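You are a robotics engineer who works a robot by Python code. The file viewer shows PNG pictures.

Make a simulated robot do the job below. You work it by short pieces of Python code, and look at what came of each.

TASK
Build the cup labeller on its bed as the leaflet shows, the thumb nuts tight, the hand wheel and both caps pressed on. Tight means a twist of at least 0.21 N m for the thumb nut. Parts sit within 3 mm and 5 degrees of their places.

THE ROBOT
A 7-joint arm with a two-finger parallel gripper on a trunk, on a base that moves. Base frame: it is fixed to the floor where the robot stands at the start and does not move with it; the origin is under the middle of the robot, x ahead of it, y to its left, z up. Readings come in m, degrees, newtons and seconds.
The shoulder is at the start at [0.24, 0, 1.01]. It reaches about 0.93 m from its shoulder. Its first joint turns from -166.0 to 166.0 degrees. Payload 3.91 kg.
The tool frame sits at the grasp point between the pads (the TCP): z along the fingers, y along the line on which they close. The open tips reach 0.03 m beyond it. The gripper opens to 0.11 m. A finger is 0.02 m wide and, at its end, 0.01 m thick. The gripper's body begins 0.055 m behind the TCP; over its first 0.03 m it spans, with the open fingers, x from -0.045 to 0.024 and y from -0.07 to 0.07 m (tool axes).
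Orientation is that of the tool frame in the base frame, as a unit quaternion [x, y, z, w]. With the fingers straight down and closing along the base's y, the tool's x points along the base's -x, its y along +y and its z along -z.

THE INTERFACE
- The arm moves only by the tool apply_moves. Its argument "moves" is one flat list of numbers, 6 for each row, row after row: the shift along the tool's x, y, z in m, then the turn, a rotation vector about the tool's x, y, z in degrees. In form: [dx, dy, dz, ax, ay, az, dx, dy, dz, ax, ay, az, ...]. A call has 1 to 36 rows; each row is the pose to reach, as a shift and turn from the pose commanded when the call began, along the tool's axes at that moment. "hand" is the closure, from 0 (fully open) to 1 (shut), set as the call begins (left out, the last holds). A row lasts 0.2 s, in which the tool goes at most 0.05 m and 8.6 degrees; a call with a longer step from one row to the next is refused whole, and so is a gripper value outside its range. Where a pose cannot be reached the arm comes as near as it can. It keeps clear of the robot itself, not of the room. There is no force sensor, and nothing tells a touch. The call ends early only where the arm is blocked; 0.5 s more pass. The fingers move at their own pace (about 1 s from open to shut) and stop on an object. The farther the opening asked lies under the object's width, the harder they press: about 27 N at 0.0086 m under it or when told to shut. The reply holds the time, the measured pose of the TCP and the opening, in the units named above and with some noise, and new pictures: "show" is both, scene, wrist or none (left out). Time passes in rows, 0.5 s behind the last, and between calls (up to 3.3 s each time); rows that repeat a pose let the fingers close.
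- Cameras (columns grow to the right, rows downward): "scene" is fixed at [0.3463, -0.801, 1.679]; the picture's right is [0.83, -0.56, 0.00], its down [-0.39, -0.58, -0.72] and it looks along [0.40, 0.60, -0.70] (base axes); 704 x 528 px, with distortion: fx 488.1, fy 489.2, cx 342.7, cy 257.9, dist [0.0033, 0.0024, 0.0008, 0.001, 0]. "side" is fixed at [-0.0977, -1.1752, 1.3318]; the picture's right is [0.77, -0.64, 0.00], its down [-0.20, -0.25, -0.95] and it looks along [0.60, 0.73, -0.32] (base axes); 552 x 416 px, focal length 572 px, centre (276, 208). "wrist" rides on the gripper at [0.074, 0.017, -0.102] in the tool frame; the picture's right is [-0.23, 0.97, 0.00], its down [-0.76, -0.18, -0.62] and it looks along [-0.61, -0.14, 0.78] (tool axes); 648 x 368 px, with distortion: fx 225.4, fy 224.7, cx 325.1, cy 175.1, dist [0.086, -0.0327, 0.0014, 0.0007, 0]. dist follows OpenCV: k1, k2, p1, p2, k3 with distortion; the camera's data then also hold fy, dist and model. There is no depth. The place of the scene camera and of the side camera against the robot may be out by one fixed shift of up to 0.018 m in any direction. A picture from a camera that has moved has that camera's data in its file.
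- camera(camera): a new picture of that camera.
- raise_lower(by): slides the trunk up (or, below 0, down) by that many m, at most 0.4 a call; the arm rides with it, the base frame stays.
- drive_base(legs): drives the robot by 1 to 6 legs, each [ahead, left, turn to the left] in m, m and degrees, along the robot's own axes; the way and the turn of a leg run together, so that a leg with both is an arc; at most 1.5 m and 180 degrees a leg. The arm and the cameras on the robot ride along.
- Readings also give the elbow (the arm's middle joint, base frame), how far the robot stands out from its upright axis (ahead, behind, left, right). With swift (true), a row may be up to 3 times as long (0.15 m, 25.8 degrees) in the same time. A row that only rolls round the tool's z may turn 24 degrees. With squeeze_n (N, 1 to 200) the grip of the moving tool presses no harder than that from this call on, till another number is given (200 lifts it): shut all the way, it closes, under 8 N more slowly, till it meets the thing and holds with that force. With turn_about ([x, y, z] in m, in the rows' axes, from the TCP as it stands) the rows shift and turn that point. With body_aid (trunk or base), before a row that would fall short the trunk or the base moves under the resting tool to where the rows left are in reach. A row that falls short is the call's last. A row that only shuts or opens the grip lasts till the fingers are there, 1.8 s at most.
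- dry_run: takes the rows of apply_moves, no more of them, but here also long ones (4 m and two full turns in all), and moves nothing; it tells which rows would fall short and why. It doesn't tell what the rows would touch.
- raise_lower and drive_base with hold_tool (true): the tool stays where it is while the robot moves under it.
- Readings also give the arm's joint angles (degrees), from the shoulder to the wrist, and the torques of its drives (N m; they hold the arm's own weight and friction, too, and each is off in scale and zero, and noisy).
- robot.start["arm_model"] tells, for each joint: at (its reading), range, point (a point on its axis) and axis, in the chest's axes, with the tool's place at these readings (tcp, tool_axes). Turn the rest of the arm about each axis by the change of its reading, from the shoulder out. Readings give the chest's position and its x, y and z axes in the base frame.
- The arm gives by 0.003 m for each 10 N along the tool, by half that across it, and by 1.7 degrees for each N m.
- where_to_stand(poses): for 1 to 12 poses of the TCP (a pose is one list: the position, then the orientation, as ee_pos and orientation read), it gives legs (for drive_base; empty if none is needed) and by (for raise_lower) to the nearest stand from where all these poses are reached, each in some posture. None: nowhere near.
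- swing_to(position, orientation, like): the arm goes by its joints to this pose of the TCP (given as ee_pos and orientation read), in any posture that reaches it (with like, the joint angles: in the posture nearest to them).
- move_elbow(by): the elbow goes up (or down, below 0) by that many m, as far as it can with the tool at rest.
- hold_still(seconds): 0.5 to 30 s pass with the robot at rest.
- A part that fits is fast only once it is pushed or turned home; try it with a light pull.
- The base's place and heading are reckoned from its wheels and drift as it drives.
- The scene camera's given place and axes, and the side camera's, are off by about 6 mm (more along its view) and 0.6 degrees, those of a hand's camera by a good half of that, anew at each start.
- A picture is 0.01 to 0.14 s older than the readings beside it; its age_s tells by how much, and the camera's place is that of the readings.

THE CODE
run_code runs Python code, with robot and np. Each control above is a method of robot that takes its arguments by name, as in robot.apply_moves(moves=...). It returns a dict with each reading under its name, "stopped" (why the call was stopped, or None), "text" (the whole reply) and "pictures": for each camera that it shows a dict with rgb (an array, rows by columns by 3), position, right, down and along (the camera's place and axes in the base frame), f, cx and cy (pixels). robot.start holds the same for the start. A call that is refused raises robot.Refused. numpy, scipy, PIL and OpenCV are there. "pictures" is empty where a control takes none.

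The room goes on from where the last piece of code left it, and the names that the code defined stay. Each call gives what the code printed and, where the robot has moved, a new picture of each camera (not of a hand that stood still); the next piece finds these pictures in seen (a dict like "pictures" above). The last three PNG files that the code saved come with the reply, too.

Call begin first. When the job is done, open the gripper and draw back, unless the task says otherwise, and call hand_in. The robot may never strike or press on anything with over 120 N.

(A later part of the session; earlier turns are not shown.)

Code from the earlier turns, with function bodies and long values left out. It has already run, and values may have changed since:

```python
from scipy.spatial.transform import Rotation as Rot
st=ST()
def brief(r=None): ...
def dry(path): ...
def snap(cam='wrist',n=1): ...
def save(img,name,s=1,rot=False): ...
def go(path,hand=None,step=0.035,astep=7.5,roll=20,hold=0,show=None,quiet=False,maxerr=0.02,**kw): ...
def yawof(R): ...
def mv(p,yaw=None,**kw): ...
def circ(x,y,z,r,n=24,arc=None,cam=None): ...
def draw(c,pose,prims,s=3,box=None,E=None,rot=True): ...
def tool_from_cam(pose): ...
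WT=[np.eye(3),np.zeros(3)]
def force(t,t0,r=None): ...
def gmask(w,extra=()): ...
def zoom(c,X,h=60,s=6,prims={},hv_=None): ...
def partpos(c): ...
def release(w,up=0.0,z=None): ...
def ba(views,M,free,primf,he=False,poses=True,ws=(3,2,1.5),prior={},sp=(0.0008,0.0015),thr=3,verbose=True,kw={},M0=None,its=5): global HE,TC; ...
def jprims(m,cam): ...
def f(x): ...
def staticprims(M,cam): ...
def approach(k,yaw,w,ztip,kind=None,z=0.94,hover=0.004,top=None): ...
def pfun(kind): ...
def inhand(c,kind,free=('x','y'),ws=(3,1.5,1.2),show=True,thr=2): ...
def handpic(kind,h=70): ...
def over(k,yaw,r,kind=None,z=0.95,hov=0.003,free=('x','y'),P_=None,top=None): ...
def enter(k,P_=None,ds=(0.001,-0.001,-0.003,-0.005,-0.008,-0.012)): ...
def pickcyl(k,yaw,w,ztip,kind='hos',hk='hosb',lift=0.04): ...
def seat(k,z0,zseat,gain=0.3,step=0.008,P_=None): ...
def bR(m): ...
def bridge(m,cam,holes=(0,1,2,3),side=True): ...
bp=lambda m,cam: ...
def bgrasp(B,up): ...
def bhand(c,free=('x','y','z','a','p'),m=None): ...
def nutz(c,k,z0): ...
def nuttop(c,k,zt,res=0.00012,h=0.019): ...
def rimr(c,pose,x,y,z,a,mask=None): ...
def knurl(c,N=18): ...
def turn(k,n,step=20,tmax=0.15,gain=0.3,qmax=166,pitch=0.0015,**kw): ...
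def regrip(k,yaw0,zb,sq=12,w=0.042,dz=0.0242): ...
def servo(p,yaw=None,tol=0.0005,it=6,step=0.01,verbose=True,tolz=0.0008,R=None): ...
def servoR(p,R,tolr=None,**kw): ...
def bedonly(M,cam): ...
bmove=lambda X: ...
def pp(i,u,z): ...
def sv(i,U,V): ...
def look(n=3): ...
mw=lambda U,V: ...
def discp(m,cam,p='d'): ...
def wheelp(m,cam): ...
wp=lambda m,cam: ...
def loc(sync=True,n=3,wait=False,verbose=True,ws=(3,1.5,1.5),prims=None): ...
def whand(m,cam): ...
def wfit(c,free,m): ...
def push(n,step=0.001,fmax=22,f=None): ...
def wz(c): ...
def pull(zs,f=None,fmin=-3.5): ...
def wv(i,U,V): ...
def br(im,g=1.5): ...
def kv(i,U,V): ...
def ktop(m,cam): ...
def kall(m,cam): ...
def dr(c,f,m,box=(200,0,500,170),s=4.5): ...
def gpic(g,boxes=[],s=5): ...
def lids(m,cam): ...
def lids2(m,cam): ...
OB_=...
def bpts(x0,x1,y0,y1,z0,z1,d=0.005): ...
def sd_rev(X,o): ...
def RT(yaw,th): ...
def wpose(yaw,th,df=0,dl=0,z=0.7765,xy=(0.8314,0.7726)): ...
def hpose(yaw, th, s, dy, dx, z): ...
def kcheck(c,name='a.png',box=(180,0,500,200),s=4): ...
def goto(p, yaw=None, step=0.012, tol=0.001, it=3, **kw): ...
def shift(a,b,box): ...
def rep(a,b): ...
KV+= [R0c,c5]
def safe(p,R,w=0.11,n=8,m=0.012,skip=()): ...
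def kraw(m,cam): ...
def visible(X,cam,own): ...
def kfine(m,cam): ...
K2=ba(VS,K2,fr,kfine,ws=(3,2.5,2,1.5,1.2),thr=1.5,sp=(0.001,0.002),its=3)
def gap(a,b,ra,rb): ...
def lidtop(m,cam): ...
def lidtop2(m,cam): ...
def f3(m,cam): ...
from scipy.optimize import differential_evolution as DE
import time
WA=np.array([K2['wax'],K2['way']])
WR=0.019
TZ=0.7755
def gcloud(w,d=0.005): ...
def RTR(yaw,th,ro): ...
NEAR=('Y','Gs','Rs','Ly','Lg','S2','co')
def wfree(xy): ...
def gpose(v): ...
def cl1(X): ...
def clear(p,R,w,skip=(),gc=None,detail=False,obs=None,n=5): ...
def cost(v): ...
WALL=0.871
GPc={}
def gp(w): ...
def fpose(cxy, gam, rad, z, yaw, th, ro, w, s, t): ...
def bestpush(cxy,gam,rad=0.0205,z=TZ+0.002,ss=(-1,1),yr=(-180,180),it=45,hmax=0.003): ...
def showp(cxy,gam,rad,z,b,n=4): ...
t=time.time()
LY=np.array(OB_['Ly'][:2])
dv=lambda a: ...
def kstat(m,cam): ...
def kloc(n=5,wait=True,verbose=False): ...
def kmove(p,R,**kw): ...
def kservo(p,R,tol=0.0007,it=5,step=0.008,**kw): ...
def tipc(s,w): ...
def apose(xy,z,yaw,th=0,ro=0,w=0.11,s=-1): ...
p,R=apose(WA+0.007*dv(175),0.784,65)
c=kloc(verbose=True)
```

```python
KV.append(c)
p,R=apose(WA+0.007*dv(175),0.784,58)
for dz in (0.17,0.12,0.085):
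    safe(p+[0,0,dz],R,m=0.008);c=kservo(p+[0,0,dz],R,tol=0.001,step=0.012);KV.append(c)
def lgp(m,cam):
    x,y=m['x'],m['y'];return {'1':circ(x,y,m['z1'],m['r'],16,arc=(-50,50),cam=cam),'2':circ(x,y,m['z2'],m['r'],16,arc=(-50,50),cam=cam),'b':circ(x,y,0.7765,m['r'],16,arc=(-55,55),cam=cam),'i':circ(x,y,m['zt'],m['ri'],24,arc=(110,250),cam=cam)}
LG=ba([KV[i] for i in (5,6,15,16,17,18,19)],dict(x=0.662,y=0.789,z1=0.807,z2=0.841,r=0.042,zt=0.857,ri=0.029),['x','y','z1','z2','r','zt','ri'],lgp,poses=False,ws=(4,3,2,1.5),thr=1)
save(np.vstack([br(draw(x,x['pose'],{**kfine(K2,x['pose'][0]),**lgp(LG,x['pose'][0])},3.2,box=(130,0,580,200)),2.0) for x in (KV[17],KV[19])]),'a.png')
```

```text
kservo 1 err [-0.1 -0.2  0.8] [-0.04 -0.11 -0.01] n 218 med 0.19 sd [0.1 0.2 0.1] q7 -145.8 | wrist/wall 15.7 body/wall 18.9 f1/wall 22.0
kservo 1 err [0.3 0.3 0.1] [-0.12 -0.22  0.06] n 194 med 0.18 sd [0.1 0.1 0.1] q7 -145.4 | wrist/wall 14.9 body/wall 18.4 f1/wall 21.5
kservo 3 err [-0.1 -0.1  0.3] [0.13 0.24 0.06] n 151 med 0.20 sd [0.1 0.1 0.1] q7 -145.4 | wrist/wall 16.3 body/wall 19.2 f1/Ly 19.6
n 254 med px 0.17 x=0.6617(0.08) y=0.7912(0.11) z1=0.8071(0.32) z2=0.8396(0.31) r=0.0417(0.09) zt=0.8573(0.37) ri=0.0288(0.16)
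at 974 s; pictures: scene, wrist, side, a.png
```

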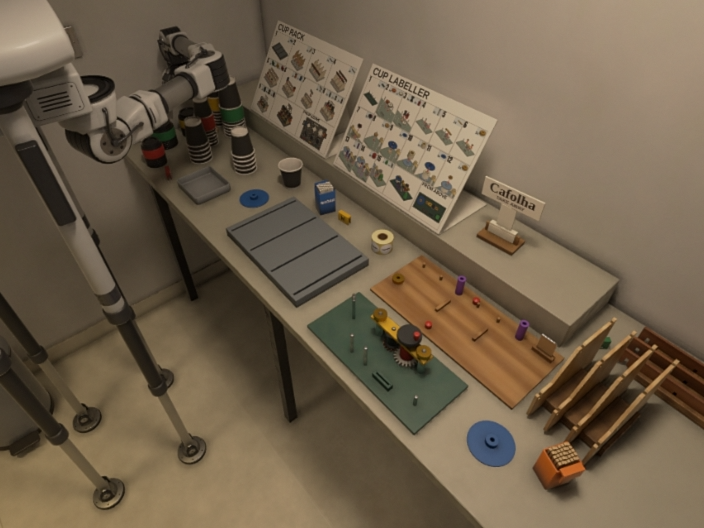

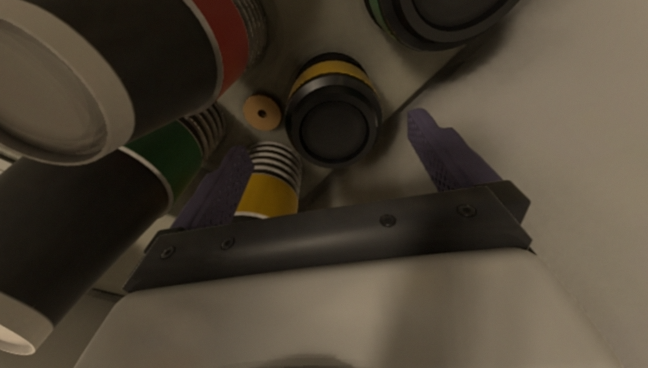

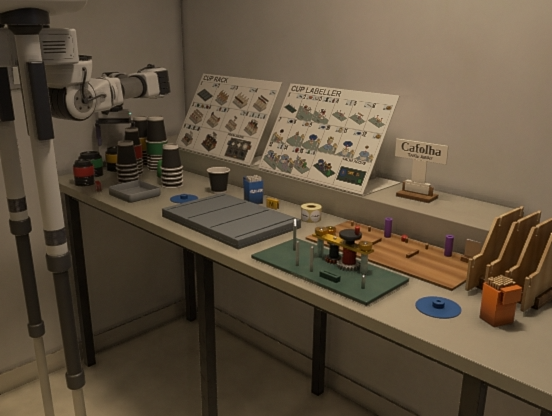

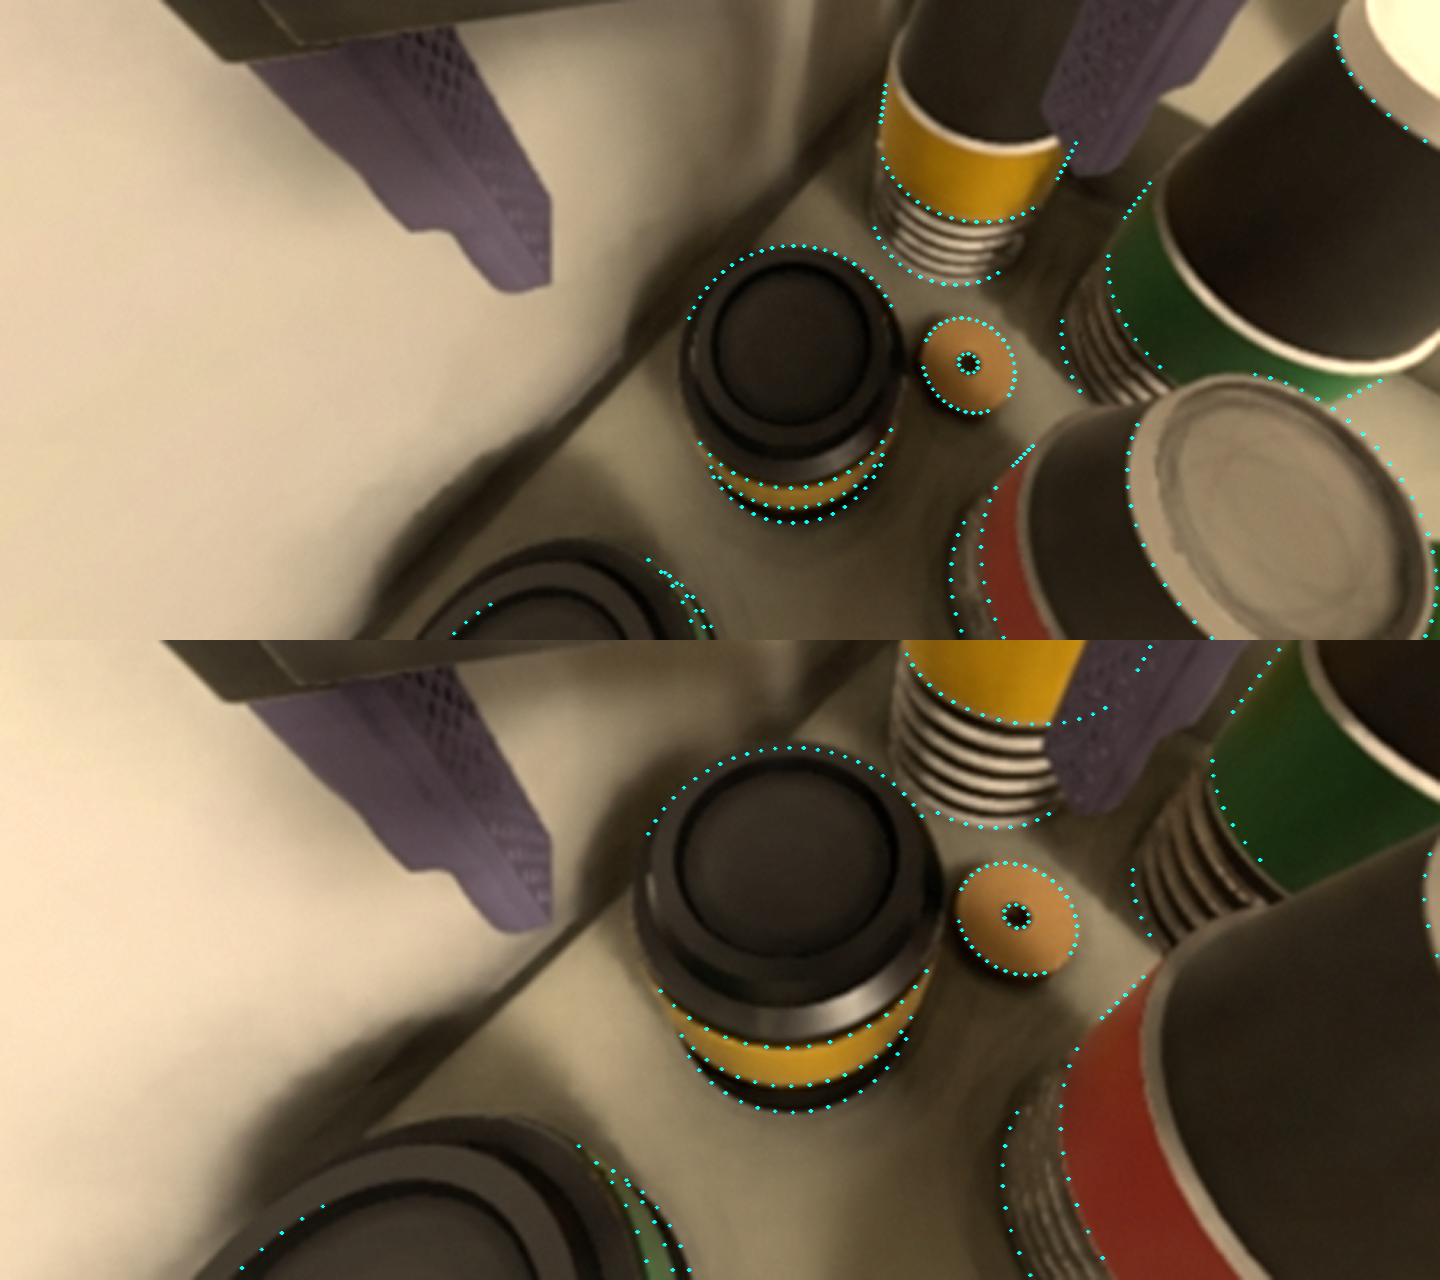

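```python
OB_['Lg']=(LG['x'],LG['y'],0.042,0.846,0.036,0.858)
def kstat(m,cam):
    o={k:v for k,v in kfine(m,cam).items() if not k.startswith('wa') and k!='Ly_u'}
    o['Ly_i']=circ(K2['Lyx'],K2['Lyy'],0.8566,0.0259,24,arc=(110,250),cam=cam);return o
def wfit2(c,xy,show=None,ws=(4,2.5,1.5)):
    cam=c['pose'][0];m=dict(x=xy[0],y=xy[1])
    raw=lambda m:{'o':circ(m['x'],m['y'],K2['waz'],K2['war'],36),'h':circ(m['x'],m['y'],K2['waz'],K2['wah'],12)}
    vis={k:visible(a[0],cam,'wa') for k,a in raw(m).items()}
    f=lambda m,cam:{k:(a[0][vis[k]],a[1][vis[k]]) for k,a in raw(m).items() if vis[k].any()}
    m=ba([c],m,['x','y'],f,poses=False,ws=ws,thr=2,verbose=False);q=np.array([m['x'],m['y']])
    c['wpr']=f(m,cam);print('washer',q,'n',ba.n,'med %.2f'%ba.med,'r,phi from Ly %.1f %.1f'%(np.hypot(*(q-LY))*1e3,np.degrees(np.arctan2(*(q-LY)[::-1]))));return q
def wpic(c,xy=None,h=70,s=6,g=2.0,pr=None): return br(zoom(c,[*(WA if xy is None else xy),0.79],h,s,c.get('wpr',{}) if pr is None else pr,55),g)
for dz in (0.06,0.035,0.015,0.004):
    safe(p+[0,0,dz],R,m=0.005);c=kservo(p+[0,0,dz],R,tol=0.0009,step=0.006);KV.append(c);print(st.r['joint torques']);wfit2(c,WA)
save(np.hstack([wpic(KV[-2]),wpic(KV[-1])]),'a.png')
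```

```text
kservo 0 err [-0.4 -0.1  0.5] [-0.09 -0.05  0.33] n 130 med 0.17 sd [0.1 0.1 0.1] q7 -145.2 | f1/Ly 9.3 wrist/wall 15.4 body/wall 18.9
[0.49, 19.27, 7.17, -0.02, -0.2, -0.14, -0.09]
washer [0.8313 0.7736] n 43 med 0.14 r,phi from Ly 72.6 -32.7
kservo 1 err [ 0.5  0.2 -0. ] [-0.11 -0.15  0.11] n 92 med 0.19 sd [0.1 0.1 0.1] q7 -145.4 | f1/Ly 8.7 wrist/wall 15.0 body/wall 18.5
[0.54, 20.01, 7.21, 0.28, -0.21, -0.11, -0.04]
washer [0.8313 0.7734] n 36 med 0.20 r,phi from Ly 72.7 -32.8
kservo 0 err [-0.2  0.7  0.9] [-0.11 -0.06  0.13] n 82 med 0.26 sd [0.1 0.1 0.1] q7 -145.7 | f1/Ly 9.5 wrist/wall 14.6 body/wall 18.1
[0.53, 19.29, 7.17, 0.02, -0.2, -0.12, -0.09]
washer [0.8313 0.7734] n 19 med 0.16 r,phi from Ly 72.8 -32.8
kservo 0 err [0.2 0.2 0.5] [-0.11  0.01  0.17] n 84 med 0.23 sd [0.1 0.1 0.1] q7 -145.9 | f1/Ly 9.0 wrist/wall 15.1 body/Y 18.3
[0.14, 20.27, 7.4, 0.56, -0.2, -0.05, -0.04]
washer [0.8311 0.7733] n 19 med 0.15 r,phi from Ly 72.6 -33.0
at 979 s; pictures: scene, wrist, side, a.png
```

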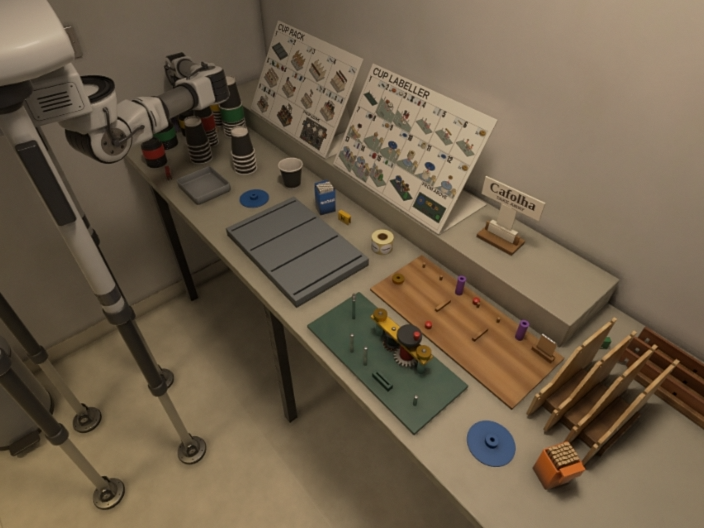

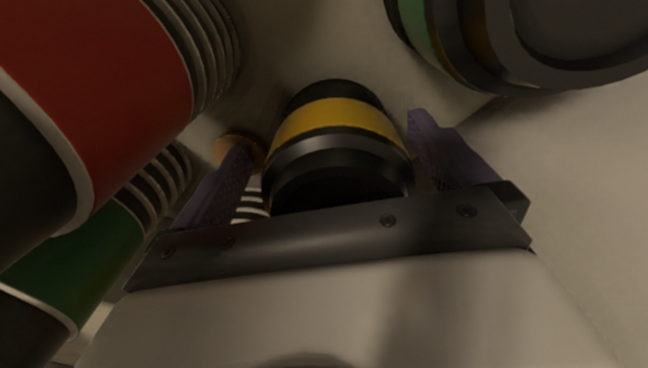

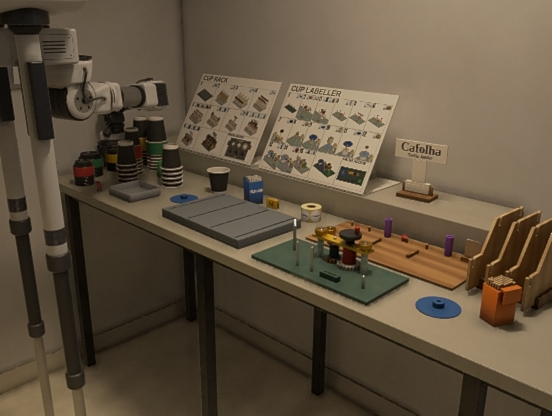

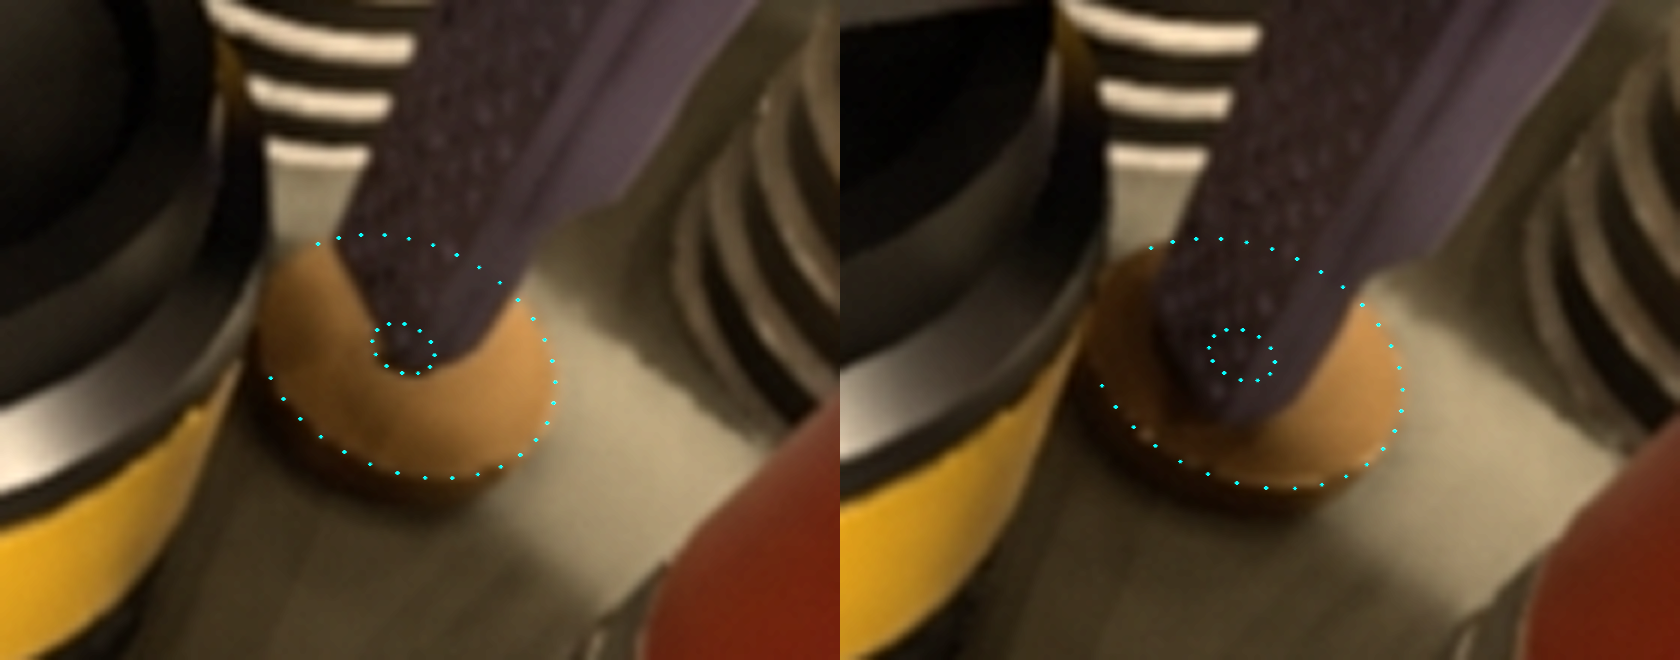

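```python
st.t0=np.array(st.r['joint torques'])
def atip(c,s=-1,w=None): return c['tool'][0]+c['tool'][1]@tipc(s,w or st.r['width'])
def kstep(d,R=None,hold=0,n=3,xy=None,**kw):
    kmove(st.p+np.array(d),st.R if R is None else R,hold=hold,step=0.004,**kw);c=kloc(n,wait=False);F=force(st.r['joint torques'],st.t0);c['F']=F
    print('tip',atip(c),'lag',np.round((c['tool'][0]-st.p)*1e3,1),'F',F[:3].round(1),'w',st.r['width'],'|',clear(*c['tool'],st.r['width'],gc=gcloud(st.r['width'],0.005),detail=True,n=2));return c
for i in range(8):
    c=kstep([0,0,-0.001])
    if c['F'][2]>2.0 or c['tool'][0][2]-st.p[2]>0.0022: break
ca=c
for i in range(3): c=kstep([*(0.002*dv(183)),0]);q=wfit2(c,WA)
save(np.hstack([wpic(ca),wpic(c)]),'a.png')
```

```text
tip [0.8245 0.7742 0.7875] lag [0.2 0.2 0.5] F [-1.  -1.5  1.4] w 0.11 | f1/Ly 9.0 wrist/wall 15.1
tip [0.8245 0.7741 0.7868] lag [0.1 0.1 0.7] F [-1.  -1.3  1.7] w 0.11 | f1/Ly 9.0 wrist/wall 15.2
tip [0.824  0.7734 0.7856] lag [-0.4 -0.7  0.4] F [-1.3 -2.1  1.8] w 0.11 | f1/Ly 9.0 wrist/wall 15.9
tip [0.8239 0.7734 0.7857] lag [-0.4 -0.6  1.6] F [-1.1 -1.6  1.3] w 0.11 | f1/Ly 9.1 wrist/wall 15.8
tip [0.824  0.7734 0.7857] lag [-0.4 -0.6  2.5] F [-1.9 -3.4  4.5] w 0.11 | f1/Ly 9.1 wrist/wall 15.8
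tip [0.8226 0.7738 0.7854] lag [ 0.2 -0.3  2.3] F [ 1.1 -1.2  5.1] w 0.11 | f1/Ly 10.4 wrist/wall 16.0
washer [0.8297 0.7738] n 17 med 0.23 r,phi from Ly 71.1 -33.3
tip [0.8209 0.7741 0.7853] lag [0.5 0.1 2.3] F [0.2 0.9 3.9] w 0.11 | f1/Ly 12.0 wrist/wall 15.4
washer [0.828 0.774] n 16 med 0.39 r,phi from Ly 69.6 -33.9
tip [0.8199 0.774  0.7852] lag [1.4 0.  2.2] F [ 0.7 -0.   4.9] w 0.11 | f1/Ly 12.8 wrist/wall 15.7
washer [0.8271 0.7738] n 17 med 0.37 r,phi from Ly 69.0 -34.5
at 983 s; pictures: scene, wrist, side, a.png
```

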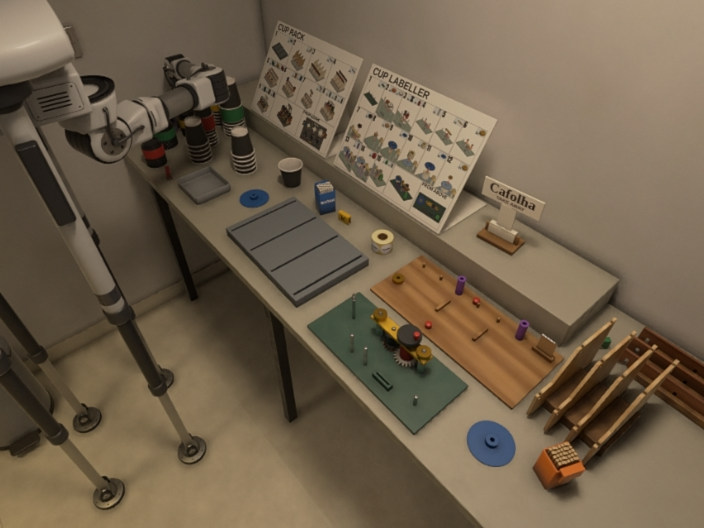

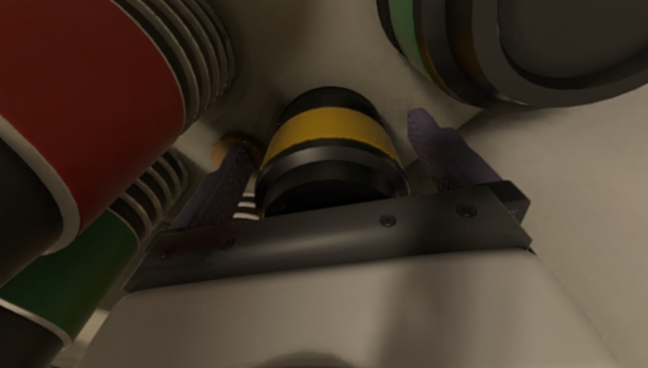

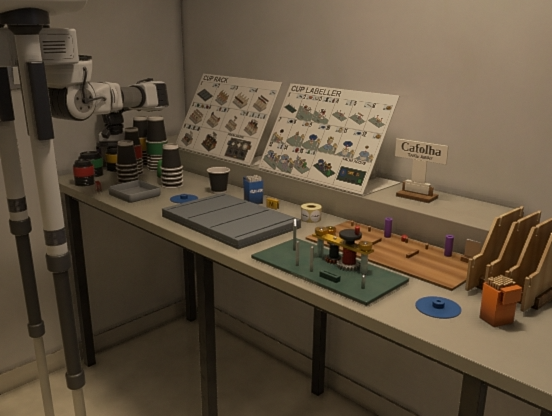

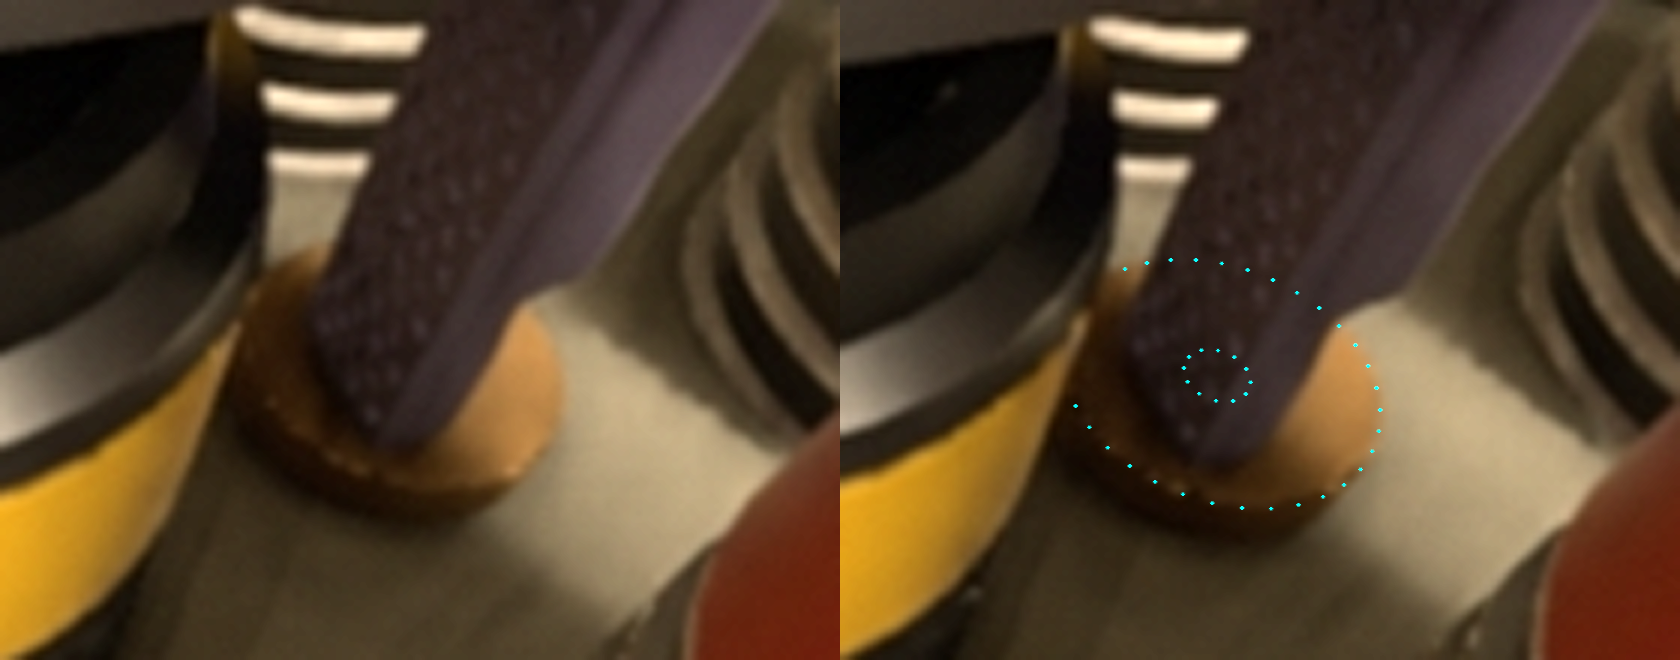

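```python
q=np.array([0.827,0.7738]);goal=LY+0.0575*dv(-44);print(goal)
for i in range(9):
    e=goal-q;d=e/np.linalg.norm(e)*min(0.0025,np.linalg.norm(e)+0.0005)
    a0=atip(c);c=kstep([*d,0]);q=wfit2(c,q+(atip(c)-a0)[:2],ws=(2.5,1.5))
    if np.hypot(*(q-LY))<0.0583 or np.abs(c['F'][:2]).max()>6: break
cb=c
kmove(st.p+[0,0,0.008],st.R,step=0.003);kmove(st.p+[0.004,0,0.035],st.R,step=0.008,hold=1);c=kloc(8);q=wfit2(c,q);WA2=q.copy()
save(np.hstack([wpic(cb,q),wpic(c,q)]),'a.png')
```

```text
[0.8115 0.7729]
tip [0.8177 0.7742 0.7854] lag [1.7 0.5 2.3] F [ 0.3 -2.1  5.5] w 0.11 | f1/Ly 14.8 wrist/wall 14.9
washer [0.825 0.774] n 15 med 0.43 r,phi from Ly 67.2 -35.3
tip [0.8144 0.7737 0.7855] lag [0.8 0.1 2.3] F [0.7 0.3 5.4] w 0.11 | f1/Lg 13.7 f-1/Ly 14.0
washer [0.8215 0.7735] n 13 med 0.49 r,phi from Ly 64.7 -37.4
tip [0.8095 0.7731 0.786 ] lag [-1.4 -0.   2.8] F [1.3 1.2 4.9] w 0.11 | f-1/Ly 10.3 f1/Lg 10.8
washer [0.8169 0.7732] n 13 med 0.35 r,phi from Ly 61.3 -40.3
tip [0.8099 0.7732 0.7856] lag [ 1.3 -0.   2.4] F [ 1.2 -0.6  5. ] w 0.11 | f1/Lg 10.5 f-1/Ly 10.6
washer [0.8172 0.7732] n 13 med 0.34 r,phi from Ly 61.5 -40.1
tip [0.8064 0.7726 0.7859] lag [ 0.4 -0.5  2.9] F [0.2 0.4 4.1] w 0.11 | f1/Lg 8.0 f-1/Ly 8.2
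washer [0.8139 0.7724] n 13 med 0.30 r,phi from Ly 59.5 -42.8
tip [0.8041 0.773  0.786 ] lag [ 0.6 -0.5  2.9] F [ 0.9 -0.7  5. ] w 0.11 | f-1/Ly 6.1 f1/Lg 7.3
washer [0.8118 0.7727] n 11 med 0.12 r,phi from Ly 57.8 -44.0
washer [0.811  0.7731] n 34 med 0.15 r,phi from Ly 57.0 -44.3
at 988 s; pictures: scene, wrist, side, a.png
```

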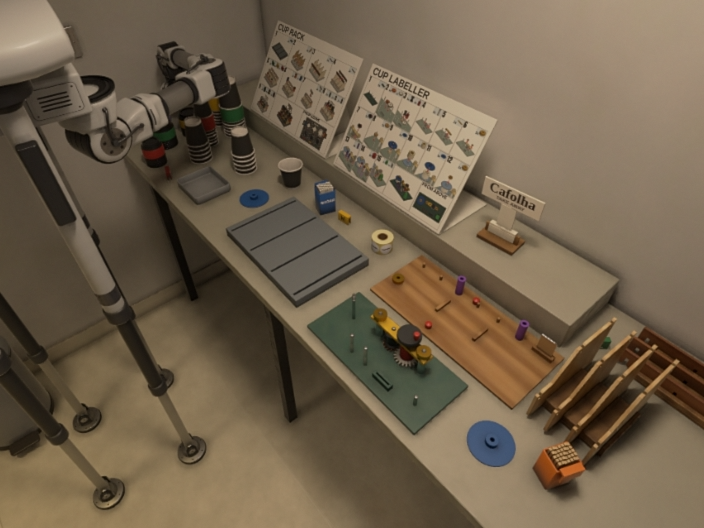

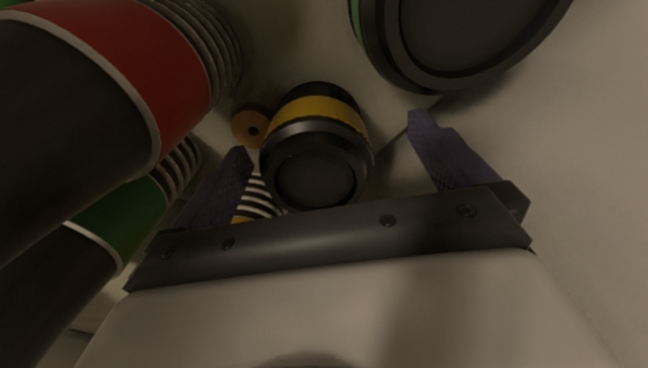

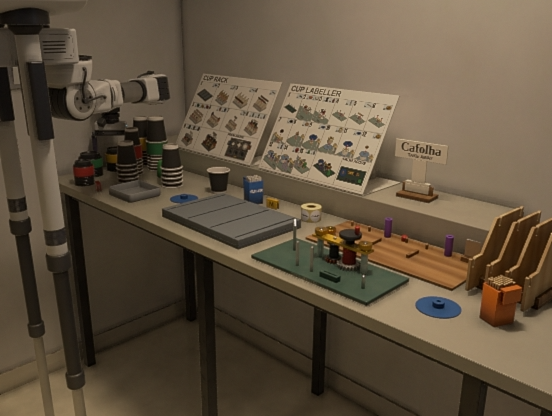

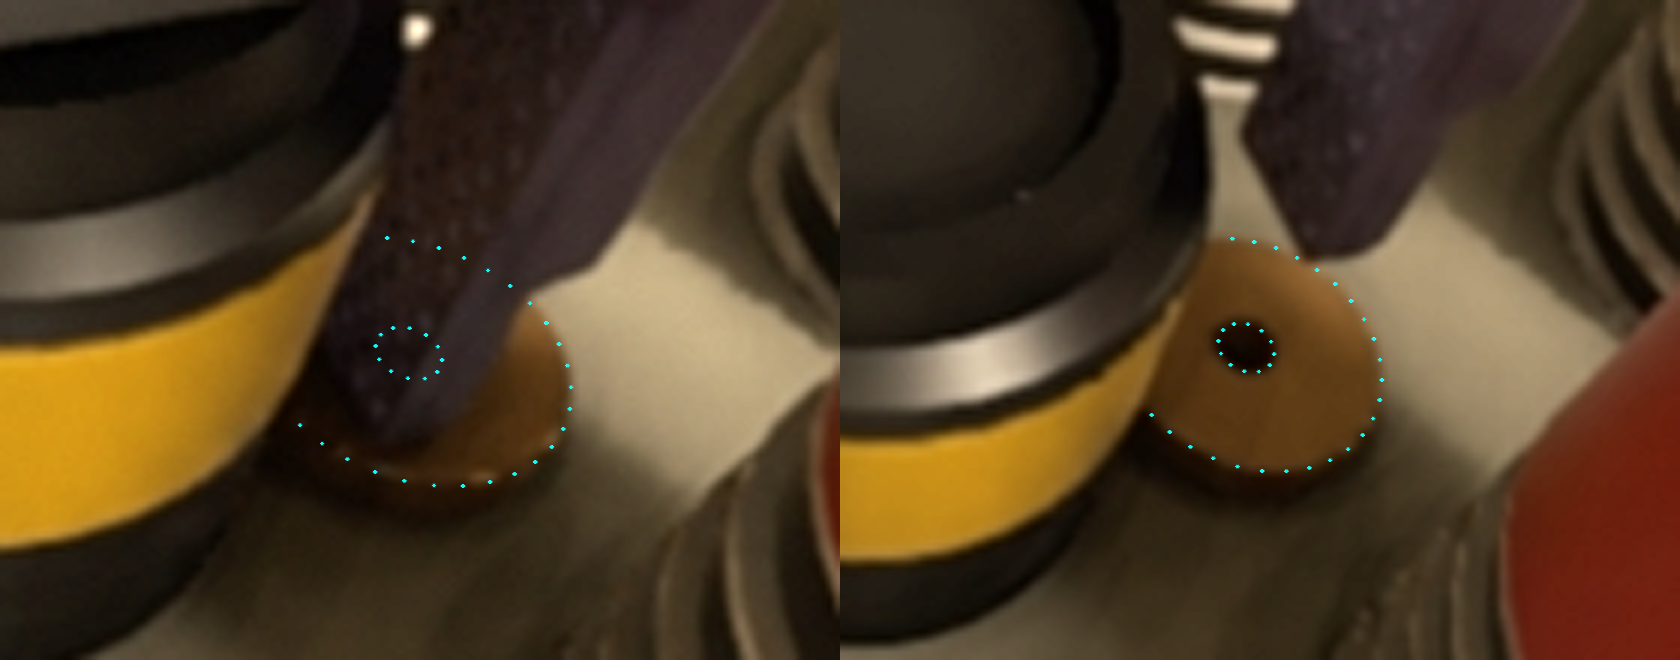

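```python
PHI=-44.3;RL=0.038;TZ=0.776
def arc(al,h0=0.001,D=0.038,t=0.009):
    a=np.radians(al);return t*np.sin(a)+D*np.cos(a)-h0*np.sin(a),D*np.sin(a)+h0*np.cos(a)
def vpose(rr,z,yaw,th,ro,w,phi=None):
    R=RTR(yaw,th,ro);q=R@np.array([-0.0088,-w/2,0.0343]);return np.r_[LY+rr*dv(PHI if phi is None else phi),z]-q,R
def cl2(X): return min(min(sd_rev(X,OB_[k]).min() for k in NEAR),((WALL+0.108*(X[:,0]-0.70))-X[:,1]).min())
for w in (0.10,0.105,0.11):
    print('w',w)
    for al in (-1,0,15,30,45,60,75,90):
        x,z=arc(max(al,0));x+=0.002*(al<0)
        def cost(v):
            p,R=vpose(RL+x,TZ+z,*v,w);X=gp(w)@R.T+p;return -min(cl2(X),X[:,2].min()-TZ+0.008)+3e-5*(abs(v[1]+3)+abs(v[2]))+max(0,TZ+0.0003-X[:,2].min())*5
        r=DE(cost,[(50,85),(-10,0),(-5,5)],maxiter=25,popsize=8,seed=1,tol=0,polish=False)
        print(al,np.round(r.x,1),clear(*vpose(RL+x,TZ+z,*r.x,w),w,detail=True,n=5))
```

```text
w 0.1
-1 [72.1 -6.1 -0.4] body/Rs 1.7 f1/Ly 1.9 cam/Rs 2.0 motor/Ly 5.1 body/Ly 6.1
0 [72.7 -6.4 -0.4] body/Rs 3.0 f1/Ly 3.0 cam/Rs 3.1 motor/Ly 4.8 body/Ly 5.9
15 [75.5 -9.8 -2.8] f1/Ly 6.7 cam/Rs 6.9 f1/Lg 6.9 body/Rs 7.1 motor/Ly 8.8
30 [ 75.8 -10.   -1.4] cam/Rs 6.8 f1/Lg 7.0 f1/Ly 7.3 body/Rs 8.6 f-1/Rs 9.5
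45 [77.2 -6.2  0.8] f1/Lg 4.9 cam/Rs 5.1 body/Rs 5.4 f-1/Rs 9.9 f1/Ly 11.7
60 [62.2 -6.6 -2.7] f1/Lg 3.6 f1/Ly 3.6 wrist/wall 5.6 f-1/Rs 10.6 body/Rs 11.5
75 [57.5 -4.5 -1.1] f1/Ly 7.8 f1/Lg 7.8 wrist/wall 8.0 body/Rs 12.4 f-1/Rs 12.5
90 [50.7 -3.   0.3] f-1/Ly 6.8 wrist/wall 6.9 body/wall 10.9 f1/Ly 14.9 f-1/Rs 15.6
w 0.105
-1 [71.9 -7.5 -0.1] body/Rs 4.1 motor/Ly 4.2 cam/Rs 4.2 f1/Ly 4.2 f1/Lg 4.9
0 [73.7 -8.2  0.2] f1/Lg 3.7 cam/Rs 3.8 motor/Ly 3.8 body/Rs 5.6 body/Ly 5.8
15 [74.3 -9.6  0.1] cam/Rs 4.5 f1/Lg 4.5 f1/Ly 7.0 body/Rs 7.3 f-1/Rs 9.2
30 [ 77.1 -10.    0.8] cam/Rs 3.4 f1/Lg 3.7 body/Rs 8.3 f-1/Rs 9.7 f1/Ly 11.2
45 [62.1 -6.7 -3.2] f1/Lg 3.2 f1/Ly 3.2 wrist/wall 7.6 body/Rs 8.7 f-1/Rs 8.7
60 [58.6 -6.  -2. ] f1/Ly 5.9 f1/Lg 5.9 wrist/wall 6.0 f-1/Rs 10.1 body/Rs 11.0
75 [54.5 -3.3 -0.3] f1/Ly 11.5 body/Rs 11.5 wrist/wall 11.5 f1/Lg 11.7 f-1/Rs 12.2
90 [53.1 -3.   0.4] f-1/Ly 6.8 wrist/wall 6.9 body/wall 12.0 f1/Lg 14.0 f-1/Rs 15.8
w 0.11
-1 [64.3 -5.  -0.3] f1/Ly 1.9 f1/Lg 2.0 body/Rs 2.0 motor/Ly 5.9 body/Ly 6.6
0 [62.7 -4.6 -0.3] f1/Lg 2.2 f1/Ly 2.2 body/Rs 2.2 motor/Ly 6.2 body/Ly 6.7
15 [61.8 -5.1 -2.7] body/Rs 2.9 f1/Ly 2.9 f1/Lg 2.9 f-1/Rs 7.5 body/Ly 12.0
30 [60.8 -5.7 -2.7] f1/Ly 3.3 f1/Lg 3.3 body/Rs 4.6 f-1/Rs 7.7 wrist/wall 13.5
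45 [58.7 -6.7 -2.5] f1/Lg 5.1 f1/Ly 5.1 wrist/wall 5.5 f-1/Rs 8.7 body/Rs 9.1
60 [55.7 -4.8 -1.1] f1/Ly 9.1 f1/Lg 9.1 wrist/wall 9.4 f-1/Rs 9.6 body/Rs 9.8
75 [53.7 -3.6  0.9] f-1/Rs 12.2 f1/Lg 12.2 wrist/wall 12.2 body/Rs 12.4 f1/Ly 15.6
90 [55.5 -3.   0.5] f-1/Ly 6.8 wrist/wall 6.8 f1/Lg 8.8 body/wall 13.3 f-1/Rs 16.0
at 988 s; pictures: none, as the robot has not moved
```

```python
def vtx(c): 
    q=c['tool'][0]+c['tool'][1]@np.array([-0.0088,-st.r['width']/2,0.0343]);d=q[:2]-LY;return np.hypot(*d),np.degrees(np.arctan2(d[1],d[0])),q[2]
ori0=(64,-5,-0.5)
p,R=vpose(0.078,TZ+0.05,*ori0,0.11);pm,Rm=vpose(0.070,TZ+0.05,59.5,-5,-0.5,0.11)
print(safe(pm,Rm,m=0.002));c=kservo(pm,Rm,step=0.004)
print(safe(p,R,m=0.001));c=kservo(p,R,step=0.003,tol=0.0006);print(vtx(c),st.r['joint torques'])
for z in (0.03,0.014):
    p,R=vpose(0.078,TZ+z,*ori0,0.11);c=kservo(p,R,step=0.005,tol=0.0006);print(vtx(c),st.r['joint torques'])
q=wfit2(c,WA2)
def tipr(c):
    p,R=c['tool'];X=np.array([[x,-(0.055+y),0.0343] for x in np.linspace(-0.0088,0.012,6) for y in (0,0.0095)]);return {'tip':(X@R.T+p,X)}
save(wpic(c,WA2,pr={**c['wpr'],**tipr(c)}),'a.png')
```

```text
0.0043562524708113115
kservo 1 err [-0.2  0.7  0.5] [-0.11  0.05 -0.09] n 105 med 0.25 sd [0.1 0.1 0. ] q7 -147.6 | f1/Lg 4.8 f1/Ly 5.9 f-1/Rs 9.1
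0.002538726326713203
kservo 1 err [ 0.6 -0.1 -0.4] [-0.17  0.2   0.25] n 113 med 0.25 sd [0.1 0.1 0. ] q7 -151.9 | f1/Lg 2.9 f1/Ly 3.2 body/Rs 7.6
(np.float64(0.07835788186279294), np.float64(-43.98579111506122), np.float64(0.8254825078642063)) [0.18, 19.78, 7.6, -0.03, -0.01, 0.14, -0.07]
kservo 1 err [-0.1 -0.5 -0.5] [ 0.19 -0.2   0.08] n 103 med 0.34 sd [0.1 0.1 0. ] q7 -151.7 | f1/Lg 2.0 f1/Ly 3.0 body/Rs 3.1
(np.float64(0.07820055256701235), np.float64(-44.44863751940811), np.float64(0.8056638792373575)) [-0.16, 18.77, 7.29, -0.11, -0.04, 0.08, -0.12]
kservo 3 err [-0.1 -0.6 -0.3] [-0.   -0.11 -0.14] n 91 med 0.50 sd [0.1 0.2 0.2] q7 -151.9 | body/Rs 1.3 f1/Lg 2.0 f1/Ly 2.4
(np.float64(0.07841445751125492), np.float64(-44.73570565205135), np.float64(0.7898349315190868)) [-0.42, 18.76, 7.32, -0.03, 0.01, 0.13, -0.11]
washer [0.811  0.7727] n 38 med 0.24 r,phi from Ly 57.3 -44.5
at 997 s; pictures: scene, wrist, side, a.png
```

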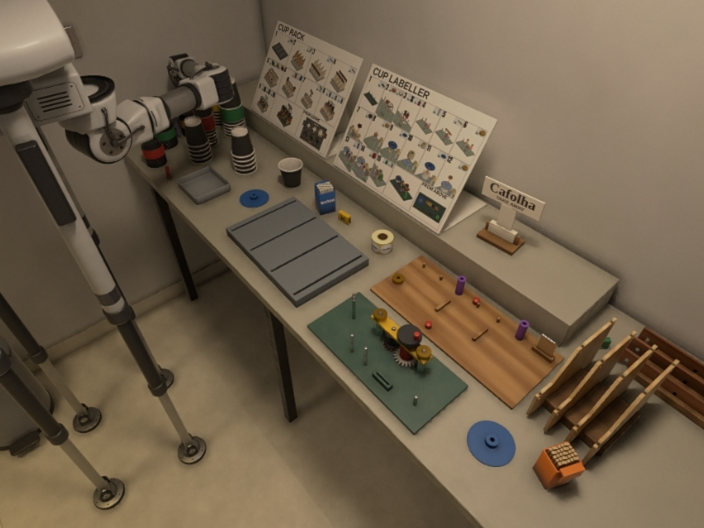

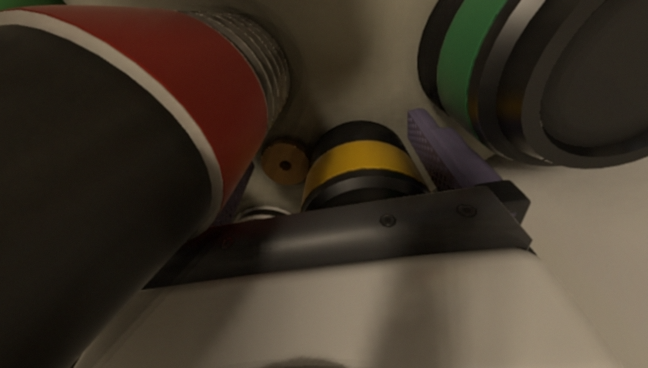

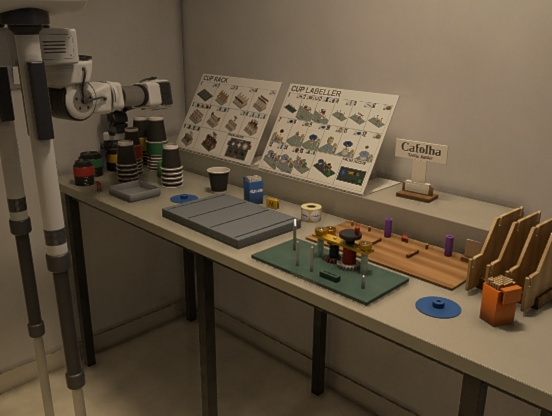

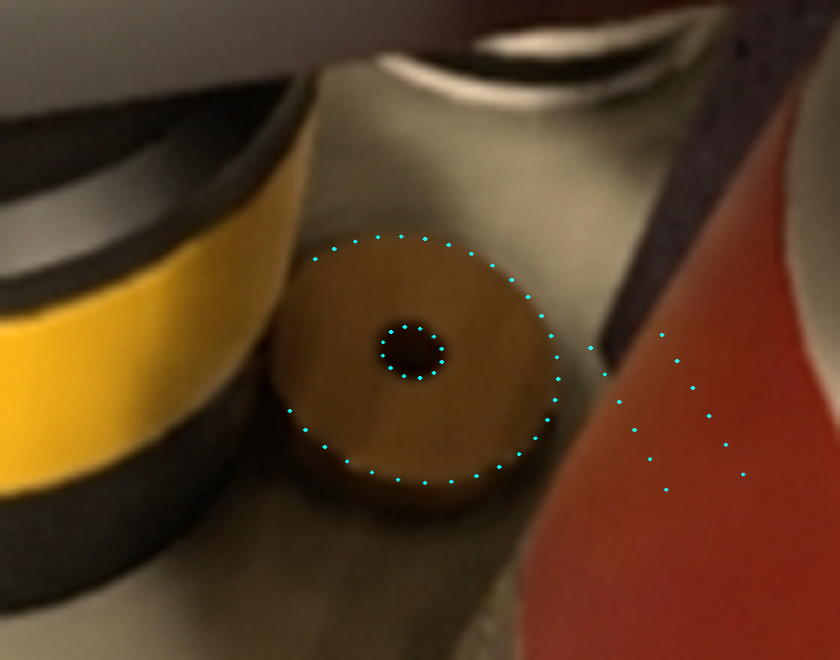

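```python
def vgo(rr,z,ori,phi=None,gain=0.4,n=3,corr=True,**kw):
    p,R=vpose(rr,z,*ori,0.11,phi)
    kmove(p,R,step=0.004,hold=0,**kw);c=kloc(n,wait=False);F=force(st.r['joint torques'],st.t0);c['F']=F;v=vtx(c);u=dv(PHI if phi is None else phi);e=c['tool'][0]-p
    rv=Rot.from_matrix(c['tool'][1]@R.T).as_rotvec();c['e']=e;c['v']=v
    print('cmd r %.1f z %.1f | is r %.1f phi %.1f z %.1f | F rad %.1f tan %.1f up %.1f'%(rr*1e3,(z-TZ)*1e3,v[0]*1e3,v[1],(v[2]-TZ)*1e3,F[:2]@u,F[:2]@[-u[1],u[0]],F[2]),'rot',np.degrees(rv).round(1),'med %.2f'%c['med'],clear(*c['tool'],0.11,gc=GC11,detail=True,n=2))
    if corr:
        t=np.array([-u[1],u[0],0]);st.p=st.p+t*np.clip(gain*(e@t),-0.0004,0.0004)
    return c
GC11=gcloud(0.11,0.004)
st.t0=np.array(st.r['joint torques'])
for z in (0.011,0.008,0.006,0.004,0.003,0.002,0.001,0,-0.001,-0.002):
    c=vgo(0.0775,TZ+z,ori0)
    if c['F'][2]>4 or c['e'][2]>0.0022: break
q=wfit2(c,WA2);save(wpic(c,WA2,pr={**c['wpr'],**tipr(c)}),'a.png')
```

```text
cmd r 77.5 z 11.0 | is r 77.2 phi -44.9 z 12.2 | F rad -0.2 tan 0.3 up 0.8 rot [-0.1  0.1 -0.2] med 0.35 f1/Lg 1.2 body/Rs 1.8
cmd r 77.5 z 8.0 | is r 77.2 phi -44.1 z 6.6 | F rad -1.4 tan 3.4 up -0.1 rot [ 0.1 -0.   0.1] med 0.28 f1/Lg 1.7 body/Rs 2.4
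cmd r 77.5 z 6.0 | is r 77.3 phi -44.4 z 6.2 | F rad -0.7 tan 0.8 up 0.1 rot [ 0.1 -0.1  0. ] med 0.44 f1/Lg 1.6 body/Rs 2.0
cmd r 77.5 z 4.0 | is r 78.1 phi -44.3 z 5.6 | F rad -0.3 tan 0.3 up 0.4 rot [-0.  -0.1 -0.1] med 0.35 f1/Ly 1.9 body/Rs 2.0
cmd r 77.5 z 3.0 | is r 78.4 phi -44.2 z 2.3 | F rad -0.5 tan 1.0 up 0.1 rot [ 0.2 -0.   0.1] med 0.39 f1/Ly 1.6 body/Rs 1.7
cmd r 77.5 z 2.0 | is r 77.9 phi -44.7 z 3.2 | F rad -1.5 tan 3.0 up -0.1 rot [ 0.  -0.1  0. ] med 0.32 body/Rs 1.5 f1/Lg 1.7
cmd r 77.5 z 1.0 | is r 78.3 phi -44.5 z 2.4 | F rad -0.4 tan 0.4 up -0.1 rot [ 0.  -0.1 -0. ] med 0.36 body/Rs 1.5 f1/Ly 2.0
cmd r 77.5 z 0.0 | is r 77.4 phi -44.0 z 0.5 | F rad -0.1 tan 0.5 up 0.9 rot [ 0.2 -0.1  0. ] med 0.38 f1/Ly 2.1 f1/Lg 2.1
cmd r 77.5 z -1.0 | is r 77.1 phi -43.7 z 0.0 | F rad -2.5 tan 4.7 up 2.9 rot [ 0.4 -0.   0.1] med 0.34 f1/Ly 2.0 f1/Lg 2.1
cmd r 77.5 z -2.0 | is r 77.3 phi -44.4 z -0.3 | F rad -1.3 tan 5.4 up 3.4 rot [ 0.6  0.2 -0.3] med 0.42 body/Rs 1.6 f1/Ly 1.9
washer [0.8106 0.7722] n 35 med 0.28 r,phi from Ly 57.3 -45.1
at 1002 s; pictures: scene, wrist, side, a.png
```

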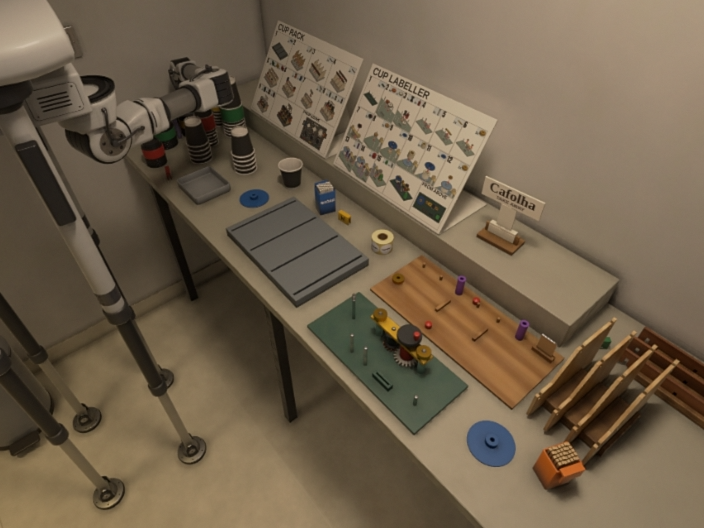

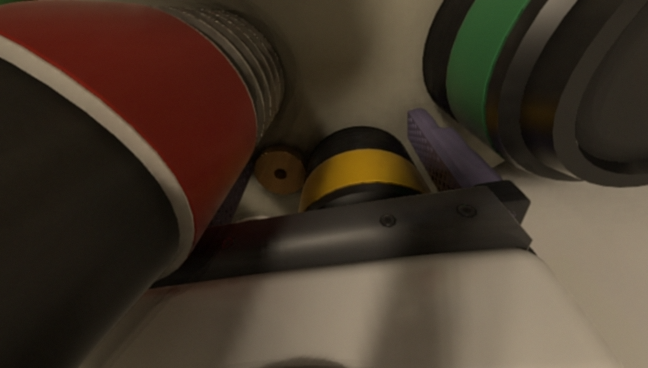

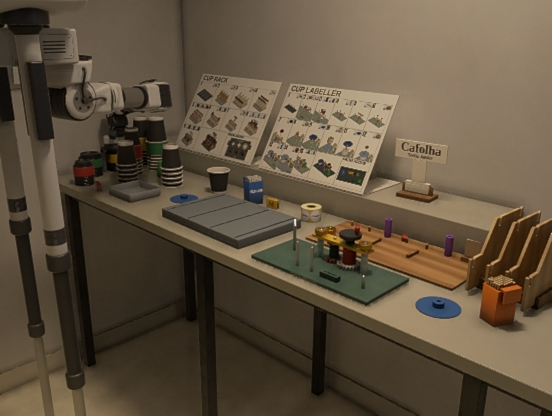

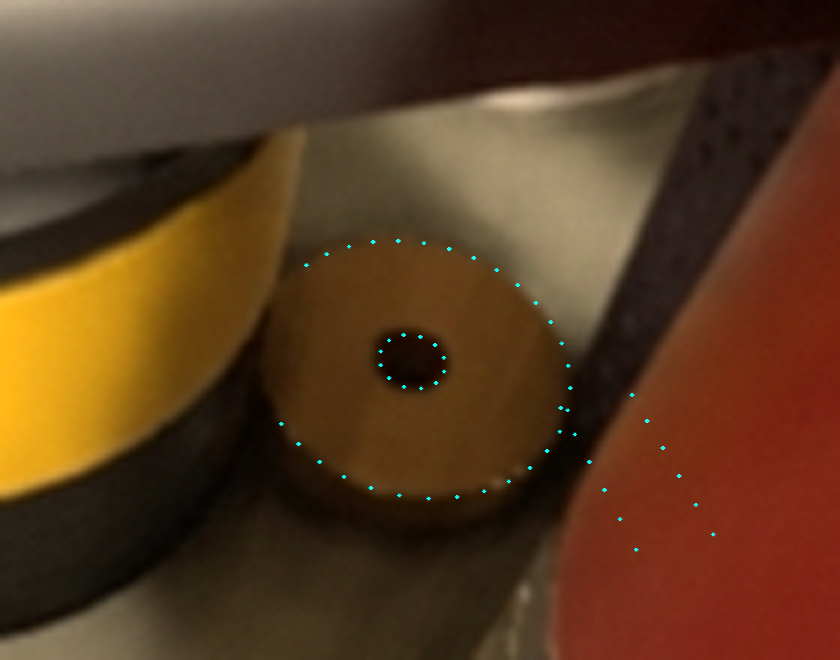

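```python
c=vgo(0.0775,TZ+0.0015,ori0);c=vgo(0.077,TZ+0.0012,ori0);st.t0=np.array(st.r['joint torques'])
q=WA2
for rr in (0.076,0.075,0.074,0.073,0.072,0.071):
    c=vgo(rr,TZ+0.001,ori0);q=wfit2(c,q,ws=(2.5,1.5))
    if c['F'][:2]@dv(PHI)>4.5 or c['v'][0]-rr>0.0028: break
save(wpic(c,WA2,pr={**c['wpr'],**tipr(c)}),'a.png')
```

```text
cmd r 77.5 z 1.5 | is r 78.1 phi -44.3 z 1.5 | F rad -0.2 tan 2.0 up -0.4 rot [ 0.4 -0.1 -0.1] med 0.56 body/Rs 1.5 f1/Ly 1.8
cmd r 77.0 z 1.2 | is r 78.2 phi -44.1 z 1.3 | F rad -1.0 tan 1.1 up 1.1 rot [ 0.3 -0.3  0.1] med 0.50 body/Rs 1.7 f1/Ly 1.9
cmd r 76.0 z 1.0 | is r 77.3 phi -44.0 z 1.7 | F rad 0.7 tan 1.2 up -1.6 rot [ 0.1 -0.1  0. ] med 0.28 f1/Lg 2.0 f1/Ly 2.2
washer [0.8114 0.7734] n 37 med 0.36 r,phi from Ly 57.0 -43.7
cmd r 75.0 z 1.0 | is r 76.3 phi -44.5 z 1.4 | F rad 1.3 tan 0.7 up -1.5 rot [ 0.2 -0.2  0.1] med 0.48 f1/Lg 0.7 body/Rs 1.9
washer [0.8114 0.7726] n 34 med 0.48 r,phi from Ly 57.6 -44.3
cmd r 74.0 z 1.0 | is r 75.7 phi -44.2 z 2.3 | F rad 4.6 tan -1.0 up -0.6 rot [-0.2 -0.2 -0.2] med 0.22 f1/Lg 0.9 body/Rs 3.1
washer [0.8116 0.7733] n 37 med 0.39 r,phi from Ly 57.3 -43.7
at 1005 s; pictures: scene, wrist, side, a.png
```

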